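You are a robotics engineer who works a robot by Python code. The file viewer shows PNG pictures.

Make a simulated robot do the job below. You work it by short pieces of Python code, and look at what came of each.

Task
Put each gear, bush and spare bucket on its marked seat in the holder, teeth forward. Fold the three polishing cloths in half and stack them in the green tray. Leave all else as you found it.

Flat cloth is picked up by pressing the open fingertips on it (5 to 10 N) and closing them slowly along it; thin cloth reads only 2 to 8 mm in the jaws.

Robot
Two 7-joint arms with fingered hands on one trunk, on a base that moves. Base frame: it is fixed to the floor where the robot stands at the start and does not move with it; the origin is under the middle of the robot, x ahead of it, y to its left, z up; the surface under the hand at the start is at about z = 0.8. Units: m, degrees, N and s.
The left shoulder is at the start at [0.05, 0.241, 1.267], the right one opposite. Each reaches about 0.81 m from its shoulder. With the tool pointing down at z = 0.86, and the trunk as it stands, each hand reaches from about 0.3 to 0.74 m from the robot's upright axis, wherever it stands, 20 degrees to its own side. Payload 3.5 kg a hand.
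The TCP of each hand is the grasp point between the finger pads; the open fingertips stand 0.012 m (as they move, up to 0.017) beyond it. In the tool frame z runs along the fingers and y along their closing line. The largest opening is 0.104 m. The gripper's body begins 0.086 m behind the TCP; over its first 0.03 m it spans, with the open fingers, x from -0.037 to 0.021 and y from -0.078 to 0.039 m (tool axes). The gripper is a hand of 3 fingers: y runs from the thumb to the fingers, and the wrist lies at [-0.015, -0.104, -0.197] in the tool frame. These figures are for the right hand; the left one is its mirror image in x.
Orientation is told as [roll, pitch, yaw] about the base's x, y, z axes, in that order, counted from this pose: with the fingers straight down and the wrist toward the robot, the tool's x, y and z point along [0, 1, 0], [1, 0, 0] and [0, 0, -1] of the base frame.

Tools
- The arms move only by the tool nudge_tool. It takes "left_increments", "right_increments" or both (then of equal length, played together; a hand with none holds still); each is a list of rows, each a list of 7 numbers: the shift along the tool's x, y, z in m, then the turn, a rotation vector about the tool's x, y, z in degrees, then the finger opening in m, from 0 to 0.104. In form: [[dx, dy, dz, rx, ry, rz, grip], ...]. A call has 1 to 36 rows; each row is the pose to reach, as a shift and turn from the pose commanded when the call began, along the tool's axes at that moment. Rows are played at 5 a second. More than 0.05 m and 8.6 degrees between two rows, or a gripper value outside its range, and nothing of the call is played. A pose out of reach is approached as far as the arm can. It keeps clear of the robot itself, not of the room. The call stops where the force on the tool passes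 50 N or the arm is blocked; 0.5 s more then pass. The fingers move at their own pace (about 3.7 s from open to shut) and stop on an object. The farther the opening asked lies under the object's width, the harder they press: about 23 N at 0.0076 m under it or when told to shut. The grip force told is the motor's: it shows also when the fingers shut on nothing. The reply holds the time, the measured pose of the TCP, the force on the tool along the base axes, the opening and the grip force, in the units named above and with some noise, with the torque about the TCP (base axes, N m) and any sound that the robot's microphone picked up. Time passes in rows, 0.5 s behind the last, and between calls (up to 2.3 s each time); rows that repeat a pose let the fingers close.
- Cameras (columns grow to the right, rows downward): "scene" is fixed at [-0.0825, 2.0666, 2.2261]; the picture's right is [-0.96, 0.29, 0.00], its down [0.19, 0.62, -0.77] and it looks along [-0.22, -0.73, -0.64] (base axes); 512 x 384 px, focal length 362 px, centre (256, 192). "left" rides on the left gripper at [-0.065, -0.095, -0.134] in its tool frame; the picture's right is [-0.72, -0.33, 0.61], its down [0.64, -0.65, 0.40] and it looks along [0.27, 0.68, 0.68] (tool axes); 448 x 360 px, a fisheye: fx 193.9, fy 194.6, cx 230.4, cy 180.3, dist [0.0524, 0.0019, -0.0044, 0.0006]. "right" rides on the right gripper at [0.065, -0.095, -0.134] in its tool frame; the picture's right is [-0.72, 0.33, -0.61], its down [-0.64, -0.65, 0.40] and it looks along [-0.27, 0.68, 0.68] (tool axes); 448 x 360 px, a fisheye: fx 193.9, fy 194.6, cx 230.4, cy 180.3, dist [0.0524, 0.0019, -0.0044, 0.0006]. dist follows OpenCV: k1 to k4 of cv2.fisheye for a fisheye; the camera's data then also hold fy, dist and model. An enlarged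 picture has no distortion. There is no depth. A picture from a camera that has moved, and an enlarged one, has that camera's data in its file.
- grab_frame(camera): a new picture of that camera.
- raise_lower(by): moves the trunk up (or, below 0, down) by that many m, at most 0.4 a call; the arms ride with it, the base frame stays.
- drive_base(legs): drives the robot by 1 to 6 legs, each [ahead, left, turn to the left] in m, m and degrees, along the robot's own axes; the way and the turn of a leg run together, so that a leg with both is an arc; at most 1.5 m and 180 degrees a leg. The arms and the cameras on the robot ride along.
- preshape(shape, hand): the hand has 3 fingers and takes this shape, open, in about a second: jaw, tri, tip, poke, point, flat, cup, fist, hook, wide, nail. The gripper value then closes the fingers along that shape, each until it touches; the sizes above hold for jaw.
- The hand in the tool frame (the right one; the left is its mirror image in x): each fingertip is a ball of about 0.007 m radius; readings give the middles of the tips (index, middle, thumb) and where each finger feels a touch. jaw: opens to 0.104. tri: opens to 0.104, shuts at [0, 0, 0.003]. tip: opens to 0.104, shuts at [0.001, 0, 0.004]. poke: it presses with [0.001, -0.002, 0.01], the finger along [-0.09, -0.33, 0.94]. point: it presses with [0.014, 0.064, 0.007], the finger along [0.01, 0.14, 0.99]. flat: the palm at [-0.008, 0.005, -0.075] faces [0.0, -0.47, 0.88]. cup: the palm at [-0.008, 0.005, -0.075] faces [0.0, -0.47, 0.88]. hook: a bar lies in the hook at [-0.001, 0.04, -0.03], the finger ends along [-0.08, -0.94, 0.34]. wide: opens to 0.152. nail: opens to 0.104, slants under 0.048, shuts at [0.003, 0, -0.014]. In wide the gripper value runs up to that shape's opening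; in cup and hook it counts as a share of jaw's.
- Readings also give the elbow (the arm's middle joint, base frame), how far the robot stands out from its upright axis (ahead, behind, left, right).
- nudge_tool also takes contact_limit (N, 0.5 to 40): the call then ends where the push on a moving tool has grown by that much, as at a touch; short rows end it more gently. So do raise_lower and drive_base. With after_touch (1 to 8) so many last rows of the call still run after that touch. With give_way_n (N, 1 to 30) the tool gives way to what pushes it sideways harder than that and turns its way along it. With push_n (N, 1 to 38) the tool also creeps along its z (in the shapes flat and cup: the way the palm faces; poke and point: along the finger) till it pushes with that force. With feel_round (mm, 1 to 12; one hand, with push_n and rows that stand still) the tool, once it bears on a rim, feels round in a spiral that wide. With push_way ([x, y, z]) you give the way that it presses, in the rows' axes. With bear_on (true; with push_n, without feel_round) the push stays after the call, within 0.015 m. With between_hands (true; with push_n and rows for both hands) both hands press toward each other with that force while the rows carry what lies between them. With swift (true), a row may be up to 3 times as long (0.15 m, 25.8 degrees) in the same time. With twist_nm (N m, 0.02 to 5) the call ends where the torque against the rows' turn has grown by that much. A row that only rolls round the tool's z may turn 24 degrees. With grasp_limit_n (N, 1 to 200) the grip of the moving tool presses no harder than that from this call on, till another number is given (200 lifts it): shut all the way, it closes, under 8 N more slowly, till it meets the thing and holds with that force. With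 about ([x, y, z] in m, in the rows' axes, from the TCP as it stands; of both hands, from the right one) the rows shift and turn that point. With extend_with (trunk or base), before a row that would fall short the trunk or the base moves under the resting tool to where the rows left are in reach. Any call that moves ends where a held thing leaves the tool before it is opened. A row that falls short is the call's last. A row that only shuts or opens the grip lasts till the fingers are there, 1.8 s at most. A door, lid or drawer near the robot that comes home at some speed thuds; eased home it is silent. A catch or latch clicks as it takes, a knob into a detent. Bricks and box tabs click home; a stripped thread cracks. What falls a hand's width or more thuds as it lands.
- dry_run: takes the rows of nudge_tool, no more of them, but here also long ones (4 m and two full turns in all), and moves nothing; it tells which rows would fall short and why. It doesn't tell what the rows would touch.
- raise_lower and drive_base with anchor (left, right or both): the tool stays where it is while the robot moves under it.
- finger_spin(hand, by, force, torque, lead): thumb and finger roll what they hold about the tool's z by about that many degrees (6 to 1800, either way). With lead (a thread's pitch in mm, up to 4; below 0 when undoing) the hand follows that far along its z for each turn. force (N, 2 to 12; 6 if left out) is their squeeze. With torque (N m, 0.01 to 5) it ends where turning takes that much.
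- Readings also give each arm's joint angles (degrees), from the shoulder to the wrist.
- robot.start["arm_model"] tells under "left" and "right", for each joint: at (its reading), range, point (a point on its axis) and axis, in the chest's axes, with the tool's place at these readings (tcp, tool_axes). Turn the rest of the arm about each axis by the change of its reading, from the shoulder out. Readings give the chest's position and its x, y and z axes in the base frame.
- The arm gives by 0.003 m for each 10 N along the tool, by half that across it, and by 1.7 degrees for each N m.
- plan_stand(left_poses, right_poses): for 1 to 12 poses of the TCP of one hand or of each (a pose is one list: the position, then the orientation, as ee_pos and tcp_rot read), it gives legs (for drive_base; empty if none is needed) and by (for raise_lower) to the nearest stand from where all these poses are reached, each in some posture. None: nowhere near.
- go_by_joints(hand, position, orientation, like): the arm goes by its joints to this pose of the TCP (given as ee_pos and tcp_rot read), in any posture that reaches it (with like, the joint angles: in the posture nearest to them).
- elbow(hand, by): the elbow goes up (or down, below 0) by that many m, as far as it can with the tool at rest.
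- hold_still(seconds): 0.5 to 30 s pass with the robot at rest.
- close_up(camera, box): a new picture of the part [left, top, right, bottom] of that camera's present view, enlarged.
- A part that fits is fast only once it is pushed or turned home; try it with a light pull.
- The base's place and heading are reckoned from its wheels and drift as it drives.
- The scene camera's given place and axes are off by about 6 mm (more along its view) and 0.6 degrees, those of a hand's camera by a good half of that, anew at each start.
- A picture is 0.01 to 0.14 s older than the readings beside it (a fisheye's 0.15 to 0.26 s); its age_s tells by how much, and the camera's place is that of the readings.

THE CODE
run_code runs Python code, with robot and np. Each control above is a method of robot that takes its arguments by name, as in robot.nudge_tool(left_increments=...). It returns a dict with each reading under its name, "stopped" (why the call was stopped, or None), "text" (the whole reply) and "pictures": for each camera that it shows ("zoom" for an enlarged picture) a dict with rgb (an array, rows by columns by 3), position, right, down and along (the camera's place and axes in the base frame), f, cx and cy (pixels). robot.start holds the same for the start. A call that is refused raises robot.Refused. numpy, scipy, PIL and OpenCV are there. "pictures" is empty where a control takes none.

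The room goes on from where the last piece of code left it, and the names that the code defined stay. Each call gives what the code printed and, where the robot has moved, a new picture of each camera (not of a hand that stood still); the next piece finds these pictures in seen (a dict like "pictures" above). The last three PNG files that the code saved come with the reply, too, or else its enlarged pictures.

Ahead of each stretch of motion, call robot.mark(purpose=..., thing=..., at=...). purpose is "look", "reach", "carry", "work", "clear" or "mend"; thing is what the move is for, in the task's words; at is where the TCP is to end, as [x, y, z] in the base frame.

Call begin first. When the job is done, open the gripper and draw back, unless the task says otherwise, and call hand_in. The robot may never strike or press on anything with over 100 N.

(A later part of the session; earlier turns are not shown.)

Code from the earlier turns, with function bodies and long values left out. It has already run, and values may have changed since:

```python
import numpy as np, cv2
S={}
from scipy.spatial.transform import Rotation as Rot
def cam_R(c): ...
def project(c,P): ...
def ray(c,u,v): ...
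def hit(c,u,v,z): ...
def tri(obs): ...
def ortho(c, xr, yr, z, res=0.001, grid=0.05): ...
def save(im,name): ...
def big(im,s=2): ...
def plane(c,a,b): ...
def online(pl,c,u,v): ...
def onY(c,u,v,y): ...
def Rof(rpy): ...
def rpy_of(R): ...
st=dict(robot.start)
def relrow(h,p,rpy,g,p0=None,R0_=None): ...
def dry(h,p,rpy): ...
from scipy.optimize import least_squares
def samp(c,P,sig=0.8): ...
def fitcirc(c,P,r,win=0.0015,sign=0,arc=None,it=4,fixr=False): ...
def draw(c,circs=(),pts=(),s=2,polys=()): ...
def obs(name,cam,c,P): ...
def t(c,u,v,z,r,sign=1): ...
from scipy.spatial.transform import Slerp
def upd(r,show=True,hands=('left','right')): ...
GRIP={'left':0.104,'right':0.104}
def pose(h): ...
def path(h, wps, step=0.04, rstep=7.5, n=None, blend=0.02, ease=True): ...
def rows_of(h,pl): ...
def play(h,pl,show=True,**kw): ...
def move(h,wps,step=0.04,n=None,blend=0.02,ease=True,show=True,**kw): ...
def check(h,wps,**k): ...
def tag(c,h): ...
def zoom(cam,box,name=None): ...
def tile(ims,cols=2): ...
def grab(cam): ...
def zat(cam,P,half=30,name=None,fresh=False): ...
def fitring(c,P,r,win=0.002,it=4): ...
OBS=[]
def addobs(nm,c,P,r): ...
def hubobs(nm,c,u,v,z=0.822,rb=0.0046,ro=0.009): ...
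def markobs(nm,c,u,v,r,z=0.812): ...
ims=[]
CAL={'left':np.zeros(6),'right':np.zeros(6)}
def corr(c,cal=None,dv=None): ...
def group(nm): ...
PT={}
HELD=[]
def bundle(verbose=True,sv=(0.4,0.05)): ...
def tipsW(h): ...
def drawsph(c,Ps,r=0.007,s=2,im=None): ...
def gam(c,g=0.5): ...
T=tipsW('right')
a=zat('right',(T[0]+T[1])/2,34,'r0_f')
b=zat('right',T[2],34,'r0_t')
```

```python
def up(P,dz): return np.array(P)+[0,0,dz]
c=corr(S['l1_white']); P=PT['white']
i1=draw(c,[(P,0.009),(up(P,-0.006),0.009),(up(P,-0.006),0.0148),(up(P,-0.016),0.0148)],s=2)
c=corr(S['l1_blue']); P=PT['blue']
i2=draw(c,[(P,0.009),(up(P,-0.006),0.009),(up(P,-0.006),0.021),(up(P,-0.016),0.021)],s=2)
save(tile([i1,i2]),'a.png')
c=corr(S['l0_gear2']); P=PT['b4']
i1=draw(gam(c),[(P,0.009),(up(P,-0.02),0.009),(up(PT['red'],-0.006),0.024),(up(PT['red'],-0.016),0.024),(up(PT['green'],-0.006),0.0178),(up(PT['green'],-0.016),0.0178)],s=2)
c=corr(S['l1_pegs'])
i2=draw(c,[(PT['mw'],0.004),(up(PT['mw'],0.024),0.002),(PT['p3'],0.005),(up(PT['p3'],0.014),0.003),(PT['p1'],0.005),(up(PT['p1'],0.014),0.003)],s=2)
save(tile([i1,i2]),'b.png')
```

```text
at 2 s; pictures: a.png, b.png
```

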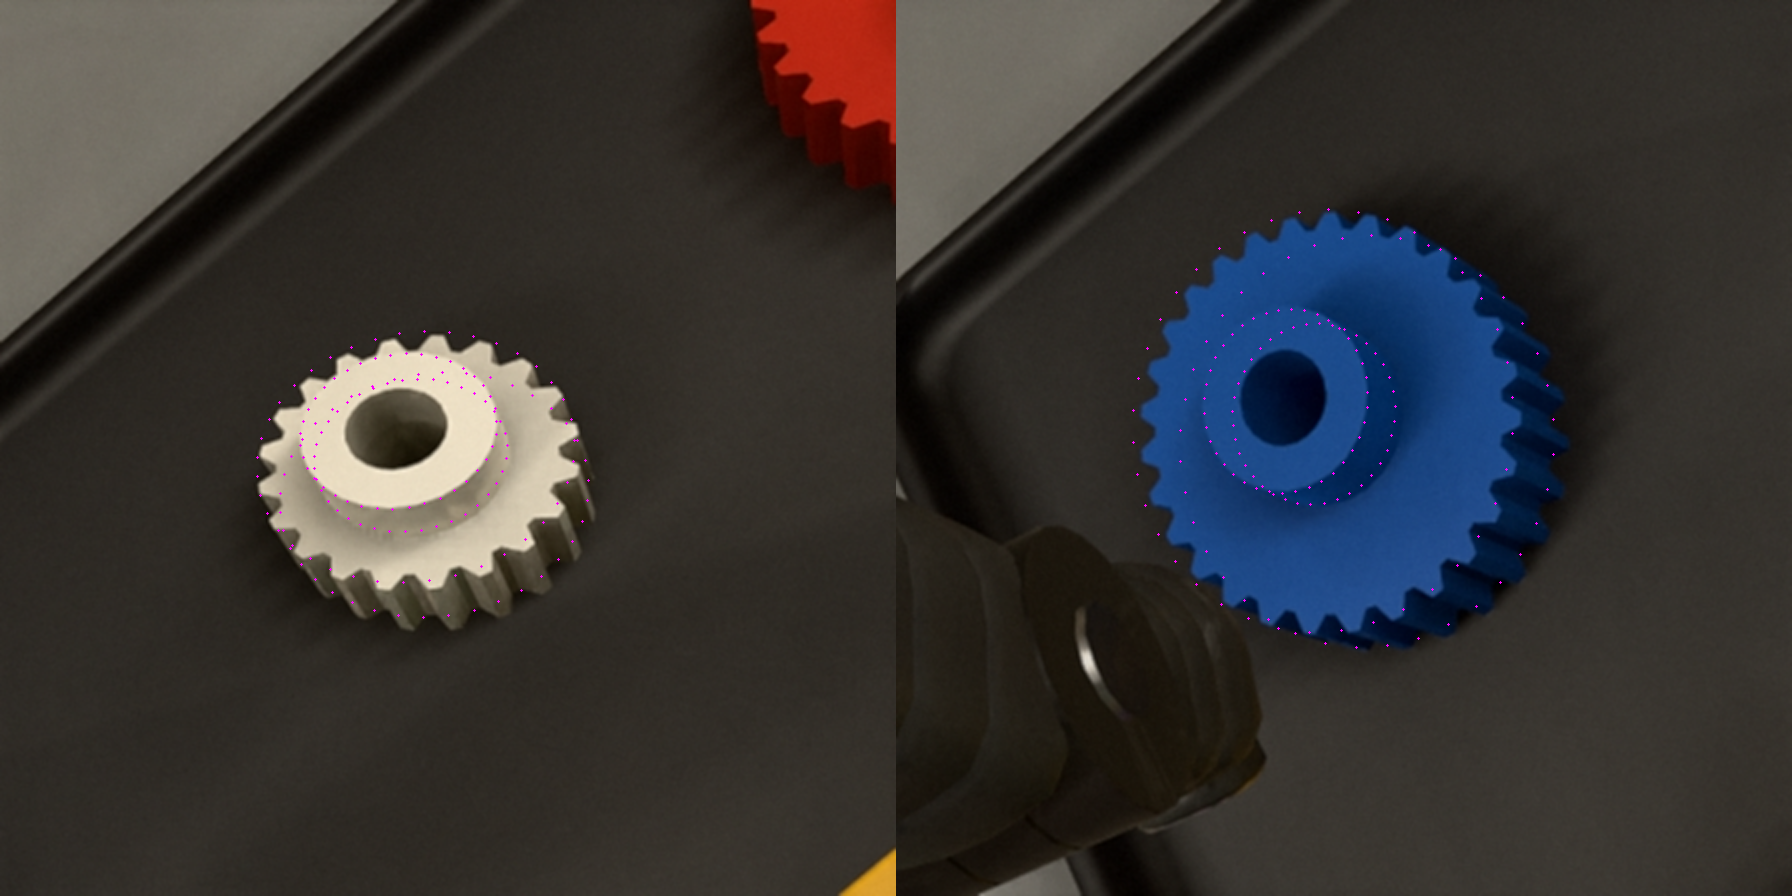

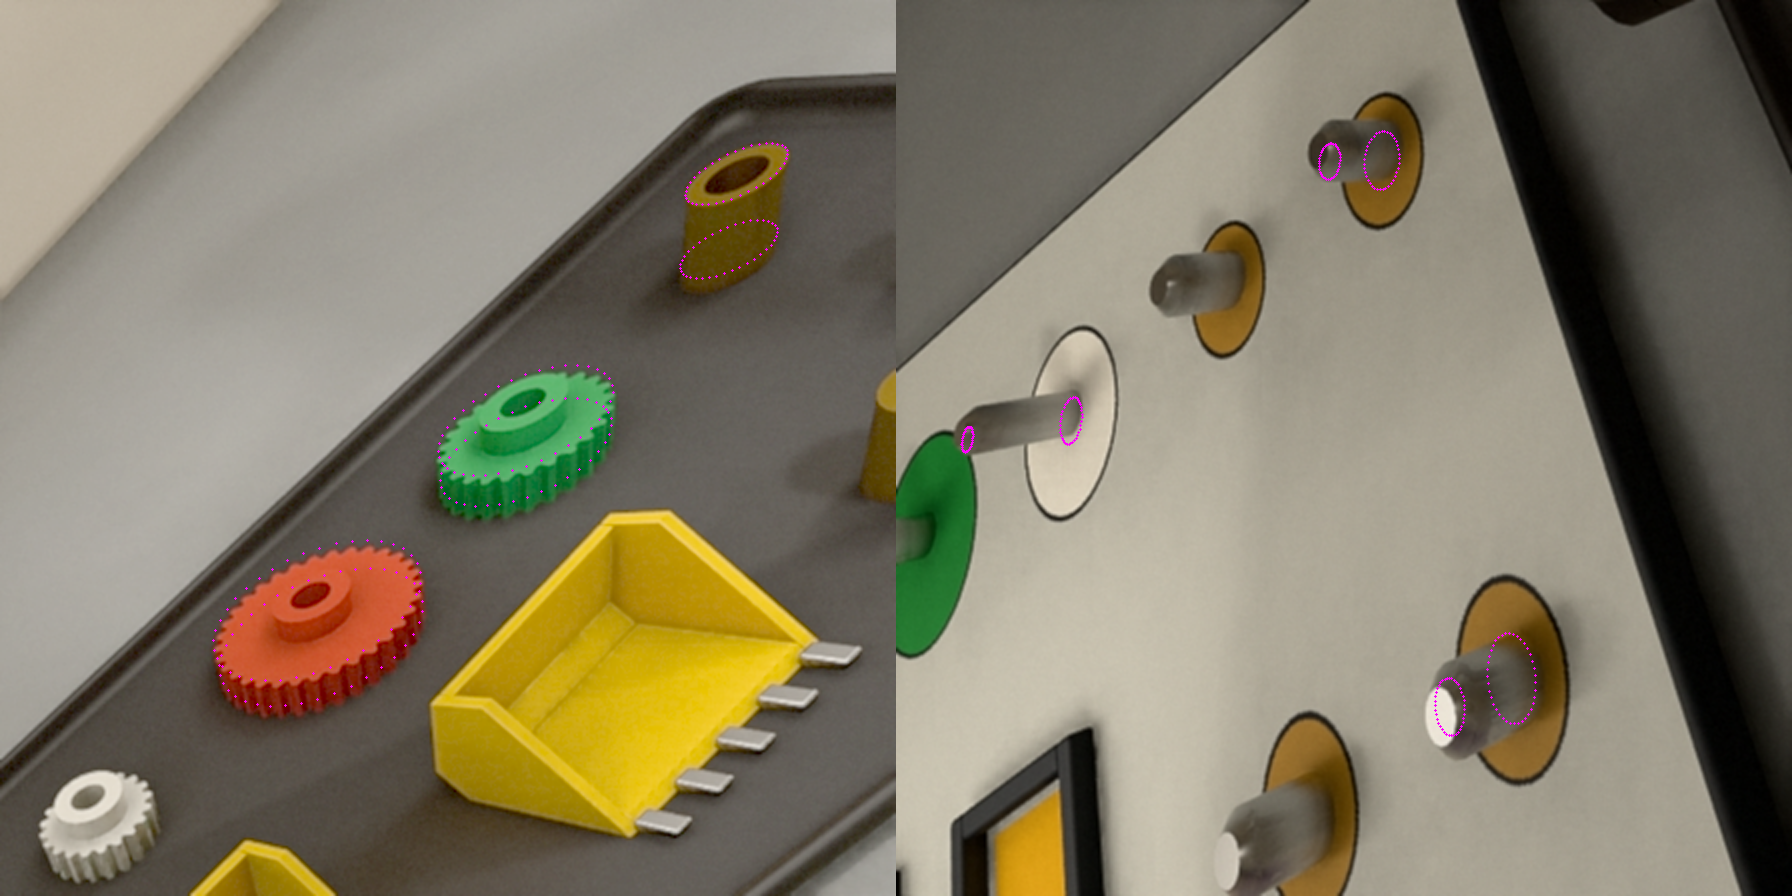

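```python
a=zoom('left',[215,140,365,290],'l1_wide')
save(ortho(gam(corr(a)),(0.48,0.64),(0.0,0.22),0.812,0.00025,0.01),'a.png')
save(ortho(gam(corr(S['r0_bush'])),(0.46,0.64),(-0.22,-0.04),0.812,0.00025,0.01),'b.png')
save(ortho(gam(corr(S['r0_gear'])),(0.48,0.64),(-0.14,0.08),0.812,0.00025,0.01),'c.png')
```

```text
at 2 s; pictures: a.png, b.png, c.png
```

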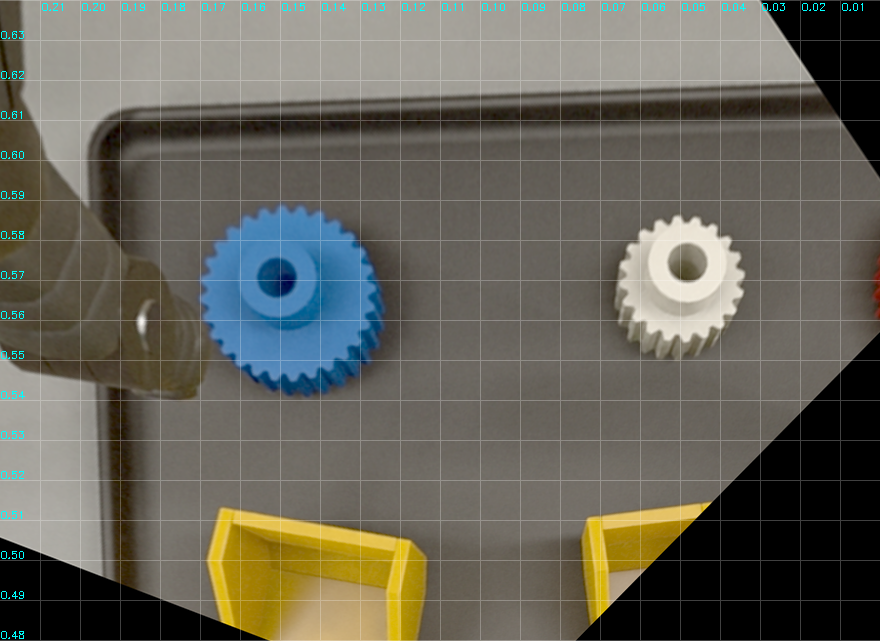

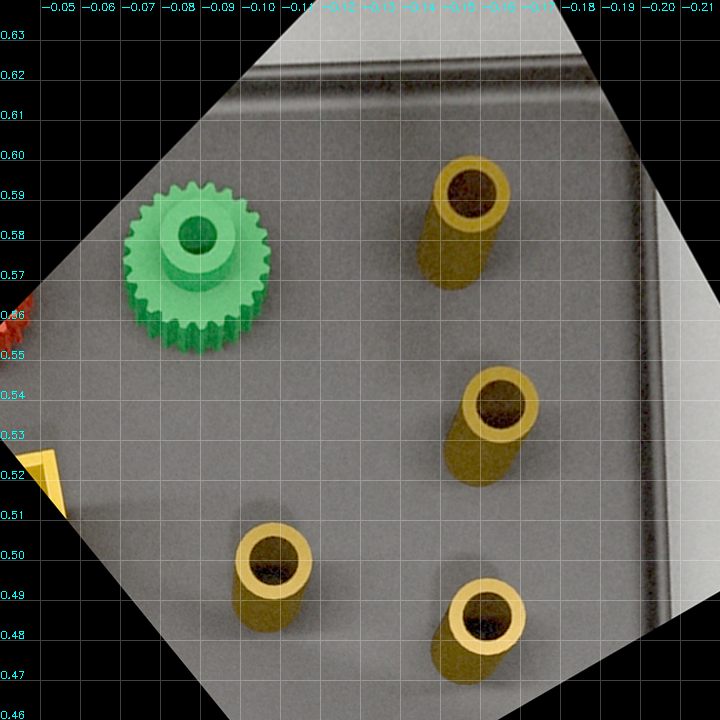

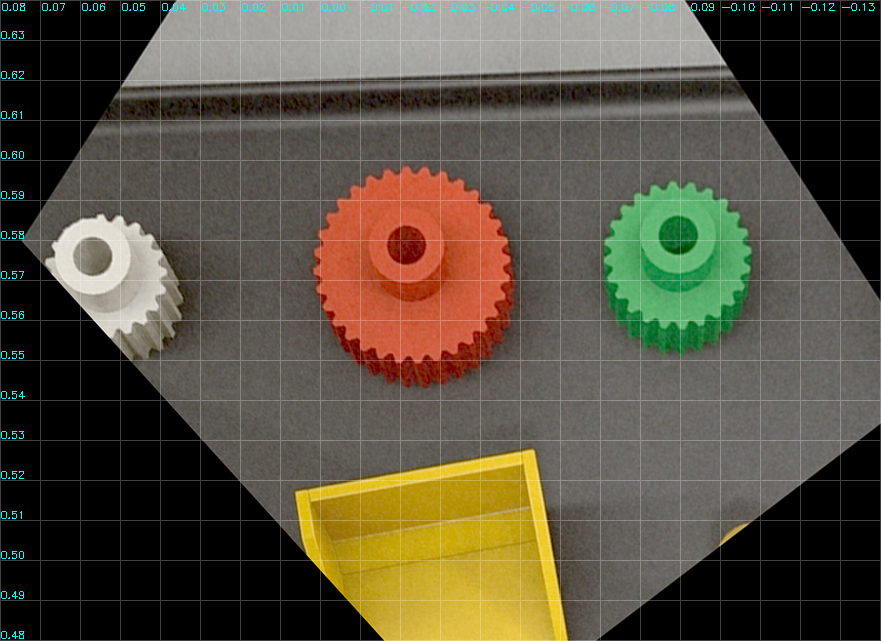

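```python
P=PT['blue']; xy=[P[0]-0.001,P[1]-0.001]
robot.mark(purpose='reach',thing='blue gear',at=[xy[0],xy[1],0.818])
r=move('left',[(xy+[0.86],(0,0,0),0.052),(xy+[0.826],(0,0,0),0.052)],step=0.02)
pl=[(np.array(xy+[z]),Rof((0,0,0)),0.052) for z in np.arange(0.824,0.8105,-0.0015)]
rows=rows_of('left',pl)+[[0,0,-0.002,0,0,0,0.052]]
r=robot.nudge_tool(left_increments=rows,contact_limit=3.5,after_touch=1); upd(r,hands=('left',))
print(st['left_fingertips'])
```

```text
t 3.5 stopped: None
  left [0.5622 0.1457 0.8257] [ 0.1 -0.1  0.1] F [0.1, -0.4, 0.0] w 0.0504 gf 0.1
   left joints allow a turn about the tool's z of: [90.0, -80.0]
t 6.4 stopped: None
  left [0.5626 0.1455 0.8313] [ 0.  -0.1  0.1] F [-0.4, 0.2, -0.4] w 0.0518 gf 0.1
   left joints allow a turn about the tool's z of: [90.0, -80.0] | a touch in row 9; it went on from row 10
[[-0.0062, 0.0313, 0.004], [0.0115, 0.0332, 0.0047], [0.0005, -0.0344, 0.0032]]
at 6 s; pictures: scene, left
```

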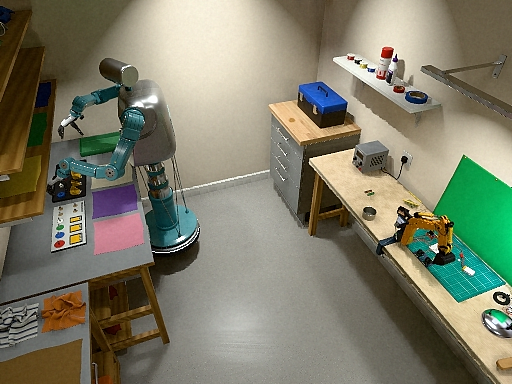

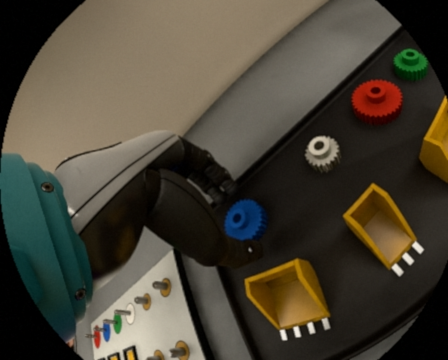

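```python
grab('left')
def cz(cam,P,half=32,name=None): return corr(zat(cam,P,half,name))
def seehub(nm,h,half=32,add=True,P=None):
    P=PT[nm] if P is None else P
    c=cz(h,P,half)
    rb,ro=(0.0046,0.009) if group(nm)=='gear' else (0.00585,0.009)
    Q,rr,e=fitcirc(c,P,rb,sign=1,win=0.002); Q2,r2,e2=fitcirc(c,Q,ro,sign=-1,win=0.001)
    Pm=(Q+Q2)/2 if e2<0.15 and np.linalg.norm(Q-Q2)<0.0004 else Q
    print(nm,Pm.round(4),'d',np.round((Pm-P)[:2]*1000,1),round(rr*2000,2),round(r2*2000,2),round(e,2),round(e2,2))
    if add and e<0.15: addobs(nm,c,Pm,rr)
    return Pm,draw(c,[(Q,rr),(Q2,r2)],s=1)
MR={'p1':.0113,'p2':.0113,'p3':.0113,'p4':.0113,'mw':.0165,'mg':.0188,'mb':.022,'mr':.025}
def seemark(nm,h,half=32,add=True):
    P=PT[nm]; c=cz(h,P,half)
    Q,rr,e=fitring(c,P,MR[nm])
    print(nm,Q.round(4),'d',np.round((Q-P)[:2]*1000,1),round(rr*2000,2),round(e,2))
    if add and e<0.15: addobs(nm,c,Q,rr)
    return Q,draw(c,[(Q,rr)],s=1),c
ims=[seehub(n,'left')[1] for n in ('blue','white','red')]+[seemark(n,'left')[1] for n in ('p1','p2','mw')]
save(tile(ims,3),'a.png')
HELD=[('left',2,2.0,0.7)]
bundle()
```

```text
blue [0.5624 0.1452 0.8271] d [-0.9 -0.8] 10.48 18.05 0.15 0.17
white [0.5694 0.0511 0.8271] d [2.6 0.2] 9.62 18.67 0.02 0.03
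red [ 0.5719 -0.026   0.8271] d [ 2.4 -2. ] 9.56 18.51 0.05 0.05
p1 [0.5511 0.2788 0.8153] d [-1.5 -0.6] 20.71 0.42
p2 [0.5494 0.3294 0.8153] d [0.4 0.6] 22.28 0.0
mw [0.5451 0.3845 0.8153] d [-0.   0.2] 33.22 0.0
rms 0.57
left [ 1.16  0.95  1.68 -0.49  0.04  0.02] sd [1.91 1.95 0.69 0.14 0.09 0.16]
right [-1.08 -1.15  2.85  0.12 -0.03  0.  ] sd [1.91 1.96 1.34 0.2  0.15 0.16]
z [826.9 830.8 814.6] [1.1 1.3 1.1]
{'b1': (0.4924, -0.106), 'b2': (0.4793, -0.1562), 'b3': (0.5293, -0.1594), 'b4': (0.5789, -0.1527), 'blue': (0.5631, 0.1457), 'green': (0.5715, -0.0881), 'mb': (0.5372, 0.4993), 'mg': (0.5415, 0.4389), 'mr': (0.5325, 0.5657), 'mw': (0.5453, 0.3836), 'p1': (0.5529, 0.2789), 'p2': (0.5493, 0.3282), 'p3': (0.475, 0.273), 'p4': (0.4715, 0.3224), 'red': (0.5691, -0.0236), 'white': (0.5667, 0.0512)}
['left', 0.38, 0.25, 1.0] [ 0.24 -0.14  0.19 -0.04 -0.04  0.05]
['left', 0.56, 0.15, 0.83] [-0.16 -0.41 -0.95  0.27  0.03 -0.06]
['left', 0.56, 0.15, 0.89] [-0.04  0.71  0.61 -0.07  0.    0.01]
['right', 0.46, -0.14, 1.04] [-0.03 -0.03 -0.06 -0.    0.   -0.  ]
at 6 s; pictures: a.png
```

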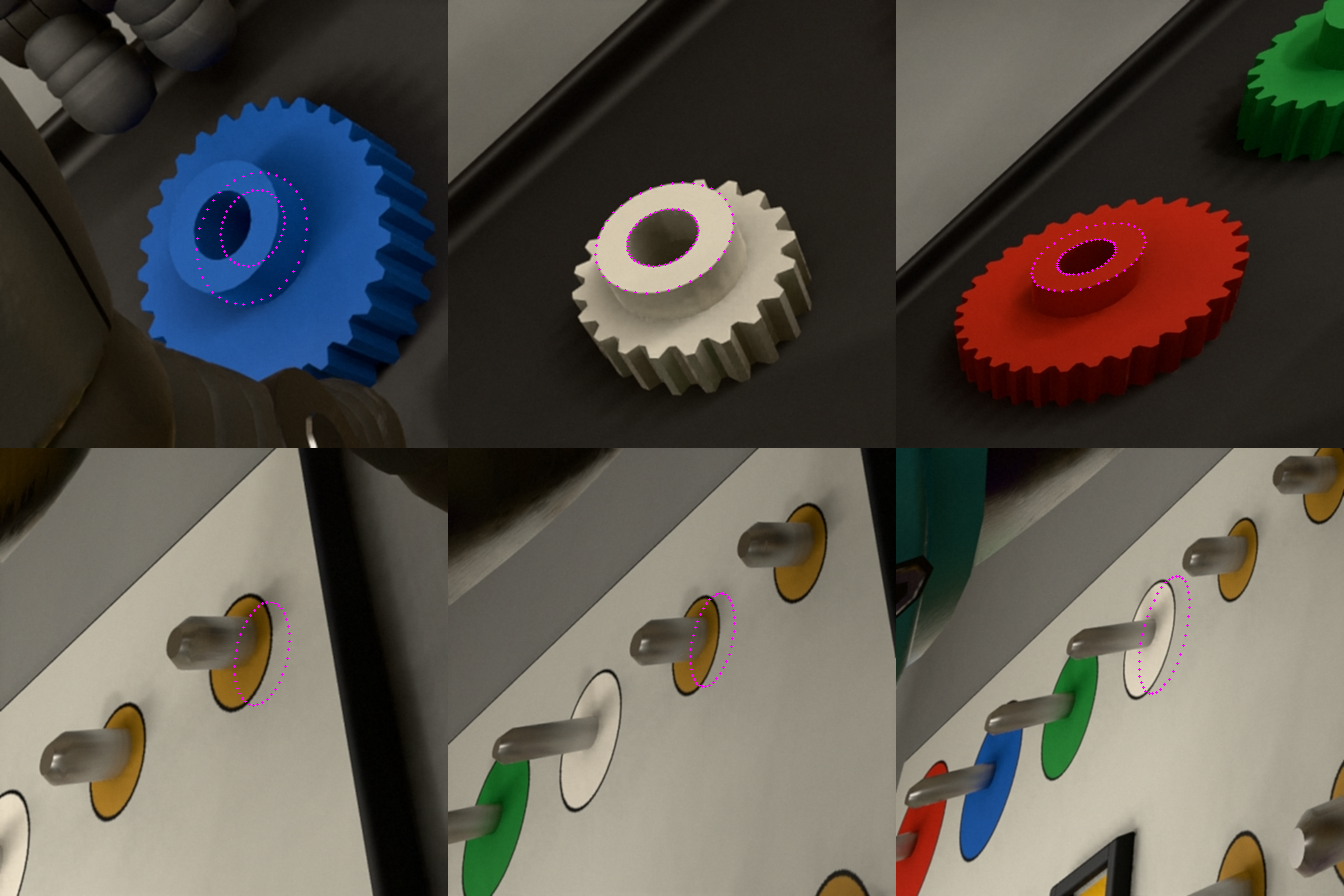

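```python
cur=np.round(pose('left')[0],2)
OBS=[o for o in OBS if not (o['c']['hand']=='left' and np.allclose(np.round(o['c']['tcp'],2),cur))]
def coarse(c,P,score,rng=0.007):
    g=np.arange(-rng,rng+1e-9,0.0005); X,Y=np.meshgrid(g,g); C=P+np.stack([X.ravel(),Y.ravel(),0*X.ravel()],-1)
    an=np.linspace(0,2*np.pi,36,endpoint=False); U=np.stack([np.cos(an),np.sin(an),0*an],-1)
    f=lambda r:samp(c,C[:,None,:]+U[None]*r,1.2)
    return C[np.argmax(score(f))]
def seehub(nm,h,half=32,add=True,P=None,c=None):
    P=PT[nm] if P is None else np.array(P)
    c=cz(h,P,half) if c is None else c
    rb,ro=(0.0046,0.009) if group(nm)=='gear' else (0.00585,0.009)
    Q=coarse(c,P,lambda f:np.sqrt(np.maximum((f(rb+.0006)-f(rb-.0006)).sum(-1),0)).mean(1))
    Q,rr,e=fitcirc(c,Q,rb,sign=1,win=0.001); Q2,r2,e2=fitcirc(c,Q,ro,sign=-1,win=0.001)
    Pm=(Q+Q2)/2 if e2<0.1 and np.linalg.norm(Q-Q2)<0.0003 else Q
    print(nm,Pm.round(4),'d',np.round((Pm-P)[:2]*1000,1),round(rr*2000,2),round(r2*2000,2),round(e,2),round(e2,2))
    if add and e<0.13: addobs(nm,c,Pm,rr)
    return Pm,draw(c,[(Q,rr),(Q2,r2)],s=1),c,rr
def seemark(nm,h,half=32,add=True):
    P=PT[nm]; c=cz(h,P,half); r=MR[nm]
    Q=coarse(c,P,lambda f:np.sqrt(np.maximum(np.minimum(f(r+.001).max(-1),f(r-.001).max(-1))-f(r).max(-1),0)).mean(1),0.009)
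    Q,rr,e=fitring(c,Q,r,win=0.001)
    print(nm,Q.round(4),'d',np.round((Q-P)[:2]*1000,1),round(rr*2000,2),round(e,2))
    if add and 0.005<e<0.15: addobs(nm,c,Q,rr)
    return Q,draw(c,[(Q,rr)],s=1),c
ims=[seehub(n,'left')[1] for n in ('blue','white','red')]+[seemark(n,'left')[1] for n in ('p1','p2','mw')]
save(tile(ims,3),'a.png')
HELD=[]
bundle()
```

```text
blue [0.5647 0.1478 0.8269] d [1.6 2.1] 9.54 18.42 0.02 0.02
white [0.5681 0.051  0.8269] d [ 1.3 -0.3] 9.51 18.44 0.02 0.03
red [ 0.5704 -0.025   0.8269] d [ 1.4 -1.4] 9.43 18.22 0.05 0.04
p1 [0.5544 0.2849 0.8146] d [1.6 5.9] 23.31 0.02
p2 [0.5509 0.3358 0.8146] d [1.6 7.7] 23.26 0.02
mw [0.5469 0.393  0.8146] d [1.6 9.4] 33.86 0.07
rms 0.21
left [ 1.4   1.06 -0.46 -0.36 -0.13 -0.06] sd [1.94 1.96 1.89 0.14 0.08 0.15]
right [-1.35 -1.27  0.51  0.18 -0.04 -0.09] sd [1.94 1.97 1.89 0.2  0.14 0.16]
z [829.1 833.1 817.3] [2.2 2.3 2.1]
{'b1': (0.4919, -0.1061), 'b2': (0.4789, -0.1563), 'b3': (0.5288, -0.1594), 'b4': (0.5784, -0.1526), 'blue': (0.5622, 0.1457), 'green': (0.571, -0.0882), 'mb': (0.5354, 0.4974), 'mg': (0.5398, 0.4374), 'mr': (0.5306, 0.5633), 'mw': (0.5438, 0.3824), 'p1': (0.5514, 0.2783), 'p2': (0.5478, 0.3274), 'p3': (0.4739, 0.2724), 'p4': (0.4703, 0.3216), 'red': (0.5685, -0.0235), 'white': (0.5658, 0.0511)}
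['left', 0.38, 0.25, 1.0] [ 0.37 -0.11  0.18  0.02 -0.05 -0.01]
['left', 0.56, 0.15, 0.83] [ 0.1  -0.34 -2.71 -0.07  0.01  0.  ]
['left', 0.56, 0.15, 0.89] [-0.46  0.56  0.91  0.04  0.02  0.01]
['right', 0.46, -0.14, 1.04] [-0.03 -0.03 -0.01 -0.    0.    0.  ]
at 6 s; pictures: a.png
```

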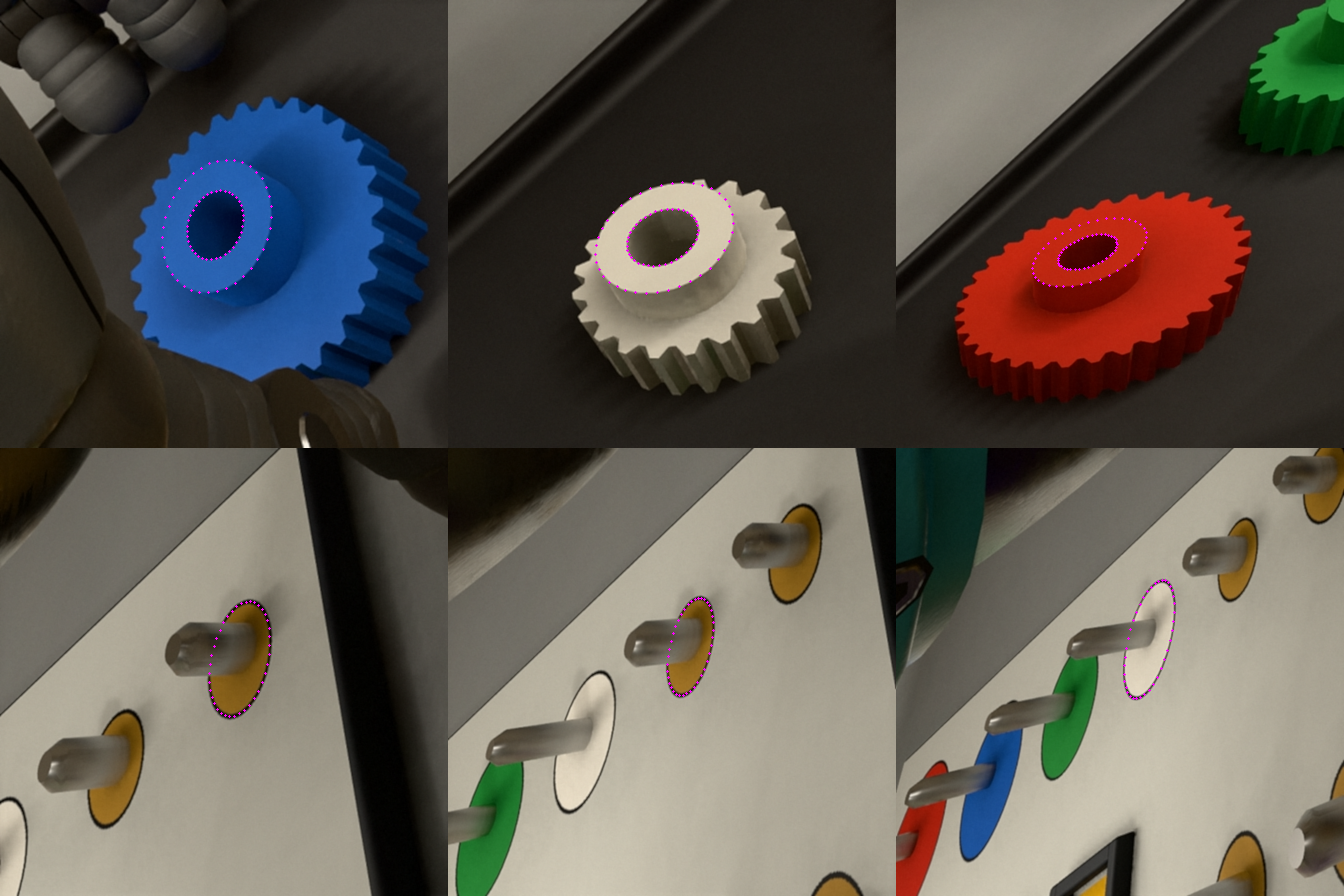

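```python
g=robot.grab_frame(camera='left'); print({k:v for k,v in g.items() if k!='pictures'})
c=g['pictures']['left']; print(c['age_s'],c['position'])
for k in [tag(c,'left'),S['l1'],S['l1_blue'],S['l0_gear'],OBS[-1]['c']]:
    raw=k.get('raw',(k['position'],cam_R(k)))
    print((k['Rt'].T@(raw[0]-k['tcp'])).round(4),(k['Rt'].T@raw[1][:,2]).round(4),k['age_s'])
print(seen['left']['position'],seen['left']['age_s'])
```

```text
{'stopped': None, 'text': 'taken', 'taken': ''}
0.204 [0.4665 0.0809 0.9649]
[-0.0644 -0.096  -0.1338] [0.2698 0.6847 0.6771] 0.204
[-0.0643 -0.0957 -0.1339] [0.2692 0.6838 0.6782] 0.189
[-0.0643 -0.0957 -0.1339] [0.2692 0.6838 0.6782] 0.189
[-0.0643 -0.0959 -0.1339] [0.269  0.6849 0.6772] 0.195
[-0.0644 -0.096  -0.1338] [0.2698 0.6847 0.6771] 0.204
[0.4665 0.0809 0.9649] 0.204
at 6 s; pictures: none, as the robot has not moved
```

```python
def path(h,wps,step=0.04,rstep=7.5,n=None,blend=0.02,ease=True):
    p0,R0_=pose(h)
    Ps=[p0];Rs=[R0_];Gs=[GRIP[h]]
    for w in wps:
        Ps.append(np.array(w[0],float)); Rs.append(Rof(w[1]) if len(w)>1 and w[1] is not None else Rs[-1]); Gs.append(w[2] if len(w)>2 and w[2] is not None else Gs[-1])
    Ps=np.array(Ps); RR=Rot.from_matrix(np.array(Rs))
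    d=[max(np.linalg.norm(Ps[i+1]-Ps[i]),np.degrees((RR[i].inv()*RR[i+1]).magnitude())/rstep*step,1e-5) for i in range(len(Ps)-1)]
    s=np.r_[0,np.cumsum(d)]; L=s[-1]
    if n is None: n=int(np.ceil(L/step+(2.5 if ease else 0)))
    n=max(n,1); w=np.ones(n)
    if ease and n>=4: w[0]=0.5; w[-3:]=[0.7,0.3,0.03]
    elif ease and n==3: w=np.array([0.7,0.3,0.02])
    ss=np.cumsum(w)/w.sum()*L; ss[-1]=L
    sl=Slerp(s,RR); out=[]
    for x in ss:
        b=min(blend,x,L-x); xs=np.linspace(x-b,x+b,9)
        p=np.array([np.interp(xs,s,Ps[:,i]).mean() for i in range(3)])
        seg=min(np.searchsorted(s,x-1e-9),len(Gs)-1)
        out.append((p,sl(min(x,L)).as_matrix(),Gs[max(seg,1)]))
    return out
def grasp(h,p,rpy,gopen,force=10,step=0.015,shut=0.0,via=()):
    pl=path(h,[(v,rpy,gopen) for v in via]+[(p,rpy,gopen)],step=step,blend=0.006)
    pl+=[(pl[-1][0],pl[-1][1],shut)]*2
    r=play(h,pl,grasp_limit_n=force); print(st[h+'_fingertips']); return r
xy=[0.5625,0.145]
robot.mark(purpose='reach',thing='blue gear',at=xy+[0.818])
r=grasp('left',xy+[0.818],(0,0,0),0.052)
print(r['text'])
```

```text
t 9.1 stopped: None
  left [0.5625 0.1446 0.8181] [ 0.  -0.1  0.1] F [-0.3, 0.3, 0.1] w 0.0347 gf 9.9
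   left joints allow a turn about the tool's z of: [80.0, -80.0]
[[-0.0061, 0.0231, 0.0037], [0.0115, 0.0247, 0.0036], [-0.0008, -0.0251, 0.0034]]
t: 9.1
left_ee_pos: [0.5625, 0.1446, 0.8181]
left_tcp_rot: [0.0, -0.1, 0.1]
left_contact_force: [-0.3, 0.3, 0.1]
left_mean force: [-0.13, 0.25, 0.53]
left_wrist_torque: [-0.03, -0.04, -0.01]
left_grip_width: 0.0347
left_grasp_force: 9.9
left_shape: jaw
left_fingertips: [[-0.0061, 0.0231, 0.0037], [0.0115, 0.0247, 0.0036], [-0.0008, -0.0251, 0.0034]]
left_touch: [[-0.0045, 0.0189, 0.0039], [0.01, 0.0188, 0.0037], [0.0019, -0.0213, 0.0022]]
left_joint angles: [32.2, 11.9, -33.7, 78.3, 4.8, -63.8, 33.2]
left_elbow: [0.208, 0.287, 1.013]
right_ee_pos: [0.457, -0.1445, 1.0367]
right_tcp_rot: [0.1, -0.1, 0.0]
right_contact_force: [0.4, 0.0, 0.0]
right_mean force: [0.27, 0.07, -0.16]
right_wrist_torque: [0.0, 0.05, -0.03]
right_grip_width: 0.1036
right_grasp_force: 0.1
right_shape: jaw
right_fingertips: [[0.0058, 0.0574, 0.0039], [-0.0113, 0.059, 0.0035], [-0.0006, -0.0596, 0.0025]]
right_joint angles: [63.0, 39.5, -61.1, 126.0, 37.6, -98.3, 68.6]
right_elbow: [0.269, -0.413, 1.148]
left joints allow a turn about the tool's z of: [80.0, -80.0]
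trunk travel left (down, up): [-0.363, 0.391]
robot x, y, heading: [0.0015, -0.0004, -0.1]
stands out: [0.62, 0.24, 0.36, 0.48]
chest position: [0.0297, 0.0, 1.2689]
chest axes: [[0.9966, 0.0, -0.0826], [0.0, 1.0, 0.0], [0.0826, 0.0, 0.9966]]
at 9 s; pictures: scene, left
```

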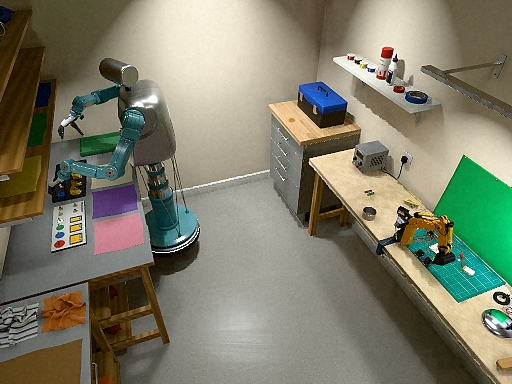

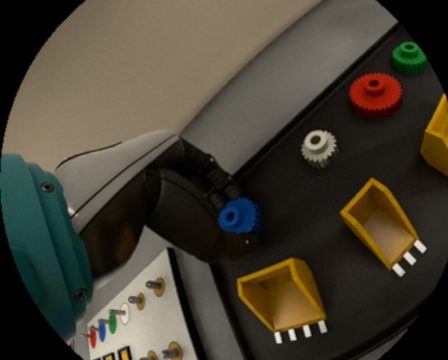

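```python
LOOSE={('left',0.56,0.15,0.89):2.0,('left',0.56,0.15,0.83):3.0}
ZFIX={}
def vkey(c): return (c['hand'],)+tuple(float(q) for q in np.round(c['tcp'],2))
def bundle(verbose=True,sv=(0.4,0.05),showviews=True):
    names=sorted({o['nm'] for o in OBS}); views=sorted({vkey(o['c']) for o in OBS})
    G=['gear','bush','mark','gtip','btip']; z0=[0.825,0.829,0.813,0.838,0.829]; ng=len(G)
    ini=[]
    for n in names:
        o=[o for o in OBS if o['nm']==n][0]; c=o['c']; d=cam_R(c)@o['dc']; ini+=list((c['position']+d*(z0[G.index(group(n))]-c['position'][2])/d[2])[:2]*1000)
    nv=len(views); b=12+ng
    x0=np.r_[CAL['left'],CAL['right'],np.array(z0)*1000,ini,np.zeros(6*nv)]
    vi=np.array([views.index(vkey(o['c'])) for o in OBS]); ni=np.array([names.index(o['nm']) for o in OBS]); gi=np.array([G.index(group(n)) for n in names])
    hi=np.array([0 if o['c']['hand']=='left' else 1 for o in OBS])
    raws=[o['c'].get('raw',(o['c']['position'],cam_R(o['c']))) for o in OBS]
    Pc=np.array([r[0] for r in raws]); Rc=np.array([r[1] for r in raws]); Rt=np.array([o['c']['Rt'] for o in OBS]); DC=np.array([o['dc'] for o in OBS])
    svv=np.array([LOOSE.get(v,sv[0]) for v in views])[:,None]
    def unpack(x):
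        pts=np.c_[x[b:b+2*len(names)].reshape(-1,2),x[12:b][gi]]/1000
        return x[:12].reshape(2,6),pts,x[b+2*len(names):].reshape(nv,6)
    def f(x):
        cal,pts,dv=unpack(x)
        pos=Pc+np.einsum('nij,nj->ni',Rt,cal[hi,:3])*1e-3+dv[vi,:3]*1e-3
        Rr=Rot.from_rotvec(np.einsum('nij,nj->ni',Rt,cal[hi,3:])+dv[vi,3:],degrees=True).as_matrix()@Rc
        d=np.einsum('nji,nj->ni',Rr,pts[ni]-pos); d/=np.linalg.norm(d,axis=1)[:,None]
        res=[((d-DC)/0.0004).ravel(),(cal[:,:3]/2.5).ravel(),(cal[:,3:]/0.3).ravel(),(dv[:,:3]/svv).ravel(),(dv[:,3:]/sv[1]).ravel(),(x[12:b]-np.array(z0)*1000)/30]
        res.append(np.array([(cal[0 if h=='left' else 1][i]-val)/sg for h,i,val,sg in HELD]+[(x[12+G.index(g)]-v)/sg for g,(v,sg) in ZFIX.items()]))
        return np.concatenate(res)
    s=least_squares(f,x0,loss='soft_l1',f_scale=2)
    cal,pts,dv=unpack(s.x); CAL['left'],CAL['right']=cal[0].copy(),cal[1].copy(); PT.update({n:pts[i] for i,n in enumerate(names)})
    global DV; DV={v:d for v,d in zip(views,dv)}
    sd=np.sqrt(np.diag(np.linalg.inv(s.jac.T@s.jac)))
    if verbose:
        print('rms',np.sqrt(np.mean(s.fun[:3*len(OBS)]**2)).round(2))
        for i,h in enumerate(('left','right')): print(h,cal[i].round(2),'sd',sd[6*i:6*i+6].round(2))
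        print('z',s.x[12:b].round(1),sd[12:b].round(1))
        print({n:tuple(float(q) for q in pts[i][:2].round(4)) for i,n in enumerate(names)})
        if showviews:
            for v,d in zip(views,dv): print(v,d.round(2))
def group(nm):
    if nm in('red','green','blue','white'): return 'gear'
    if nm[:2]=='tg': return 'gtip'
    if nm[:2]=='tp': return 'btip'
    if nm[0]=='b': return 'bush'
    return 'mark'
bundle(False)
grab('left')
hb=seehub('blue','left',add=False)
ims=[hb[1]]+[seehub(n,'left')[1] for n in ('white','red')]+[seemark(n,'left')[1] for n in ('p1','p2','mw')]
save(tile(ims,3),'a.png')
bundle()
p,R=pose('left')
Q=seehub('blue','left',add=False,c=corr(hb[2]))[0]; print('in tool',(R.T@(Q-p)).round(4))
```

```text
blue [0.5615 0.1462 0.8284] d [-0.1  0.3] 9.23 17.85 0.04 0.03
white [0.5653 0.0516 0.8284] d [0.1 0.3] 9.24 17.9 0.02 0.02
red [ 0.5679 -0.0225  0.8284] d [0.  0.9] 9.17 17.77 0.06 0.04
p1 [0.5511 0.2776 0.8168] d [ 0.4 -0.8] 22.48 0.04
p2 [0.5477 0.3268 0.8168] d [ 0.6 -0.8] 22.42 0.02
mw [0.5437 0.3817 0.8168] d [ 0.6 -0.9] 32.66 0.06
rms 0.2
left [ 1.74  1.25 -0.75 -0.22 -0.13 -0.13] sd [1.99 1.98 1.89 0.12 0.07 0.16]
right [-1.73 -1.27  0.79  0.26 -0.02 -0.15] sd [1.99 1.98 1.89 0.2  0.14 0.16]
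z [827.1 831.  815.6 838.  829. ] [ 2.   2.2  2.  30.  30. ]
{'b1': (0.4921, -0.1064), 'b2': (0.4791, -0.1569), 'b3': (0.5292, -0.1599), 'b4': (0.579, -0.153), 'blue': (0.5623, 0.1466), 'green': (0.5714, -0.0883), 'mb': (0.535, 0.4995), 'mg': (0.5394, 0.4392), 'mr': (0.53, 0.5658), 'mw': (0.5435, 0.3841), 'p1': (0.5512, 0.2795), 'p2': (0.5476, 0.3289), 'p3': (0.4735, 0.2737), 'p4': (0.4699, 0.323), 'red': (0.5689, -0.0233), 'white': (0.5661, 0.0516)}
('left', 0.38, 0.25, 1.0) [ 0.1   0.09  0.03  0.04 -0.02 -0.01]
('left', 0.56, 0.14, 0.82) [-0.05 -0.07  0.07 -0.04 -0.    0.01]
('left', 0.56, 0.15, 0.83) [ 0.04 -0.31 -4.24 -0.04 -0.    0.01]
('left', 0.56, 0.15, 0.89) [-0.44  0.74 -0.29  0.04  0.01  0.  ]
('right', 0.46, -0.14, 1.04) [-0.03 -0.04 -0.02 -0.    0.01  0.  ]
blue [0.5621 0.1473 0.8271] d [-0.3  0.7] 9.32 18.03 0.04 0.03
in tool [ 0.0027 -0.0004 -0.009 ]
at 9 s; pictures: a.png
```

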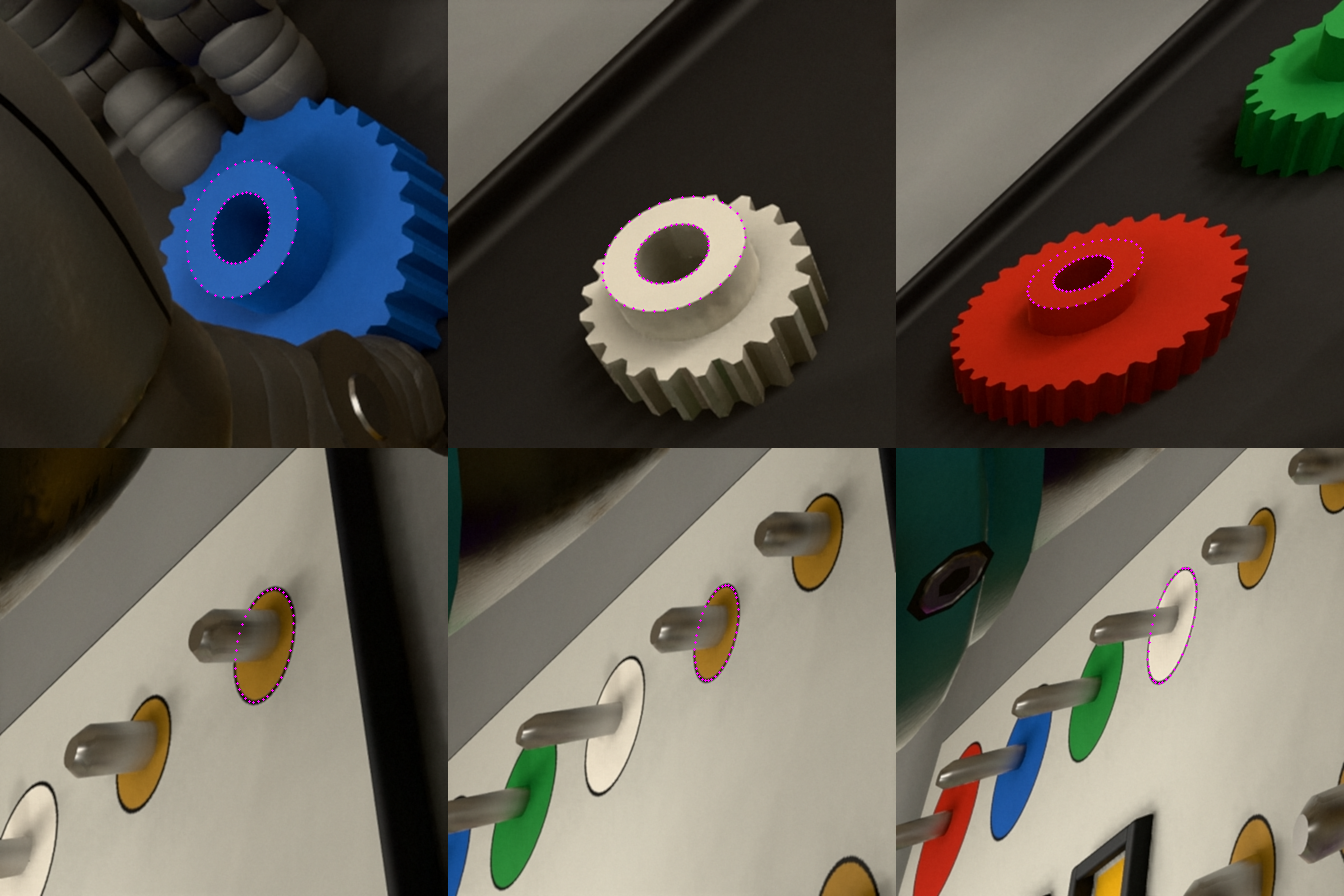

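```python
HELD=[('left',0,1.65,0.3),('left',1,1.1,0.3)]; ZFIX={'gear':(824.8,0.5)}
bundle(showviews=False)
T=PT['mb']
tgt=[T[0]+0.002,T[1]-0.0026,0.90]
robot.mark(purpose='carry',thing='blue gear',at=tgt)
p,R=pose('left')
r=move('left',[([p[0],p[1],0.875],(0,0,0),0.0),([0.55,0.25,0.90],None,0.0),(tgt,None,0.0)])
grab('left')
ims=[]
for n in ('mb','mg','mw','p2','p1','p4','p3'):
    q=seemark(n,'left',30); ims.append(q[1]); S['h1_'+n]=q[2]
save(tile(ims,4),'a.png')
```

```text
rms 0.2
left [ 1.65  1.1   1.17 -0.2  -0.13 -0.15] sd [0.3  0.3  0.79 0.12 0.07 0.16]
right [-1.88 -1.3   2.29  0.3  -0.05 -0.16] sd [1.03 1.35 1.4  0.2  0.14 0.16]
z [824.9 828.8 813.4 838.  829. ] [ 0.5  0.8  0.6 30.  30. ]
{'b1': (0.4921, -0.1067), 'b2': (0.479, -0.1573), 'b3': (0.5293, -0.1604), 'b4': (0.5791, -0.1534), 'blue': (0.5623, 0.1465), 'green': (0.5715, -0.0886), 'mb': (0.5347, 0.4995), 'mg': (0.5392, 0.4393), 'mr': (0.5298, 0.5658), 'mw': (0.5432, 0.3842), 'p1': (0.5511, 0.2795), 'p2': (0.5474, 0.3289), 'p3': (0.4732, 0.2737), 'p4': (0.4697, 0.323), 'red': (0.5689, -0.0236), 'white': (0.5661, 0.0514)}
t 12.1 stopped: None
  left [0.5373 0.4976 0.8983] [-0.2  0.   0.1] F [-0.2, 0.0, -0.2] w 0.0339 gf 10.0
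   left joints allow a turn about the tool's z of: [50.0, -120.0]
mb [0.5335 0.4994 0.8134] d [-1.2 -0.2] 44.12 0.07
mg [0.538  0.4396 0.8134] d [-1.1  0.3] 38.11 0.09
mw [0.5422 0.3848 0.8134] d [-1.1  0.7] 32.69 0.09
p2 [0.5464 0.3298 0.8134] d [-1.  1.] 22.54 0.03
p1 [0.55   0.2809 0.8134] d [-1.   1.3] 22.51 0.03
p4 [0.469  0.3239 0.8134] d [-0.7  0.9] 22.47 0.02
p3 [0.4727 0.275  0.8134] d [-0.6  1.4] 22.4 0.02
at 12 s; pictures: scene, left, a.png
```

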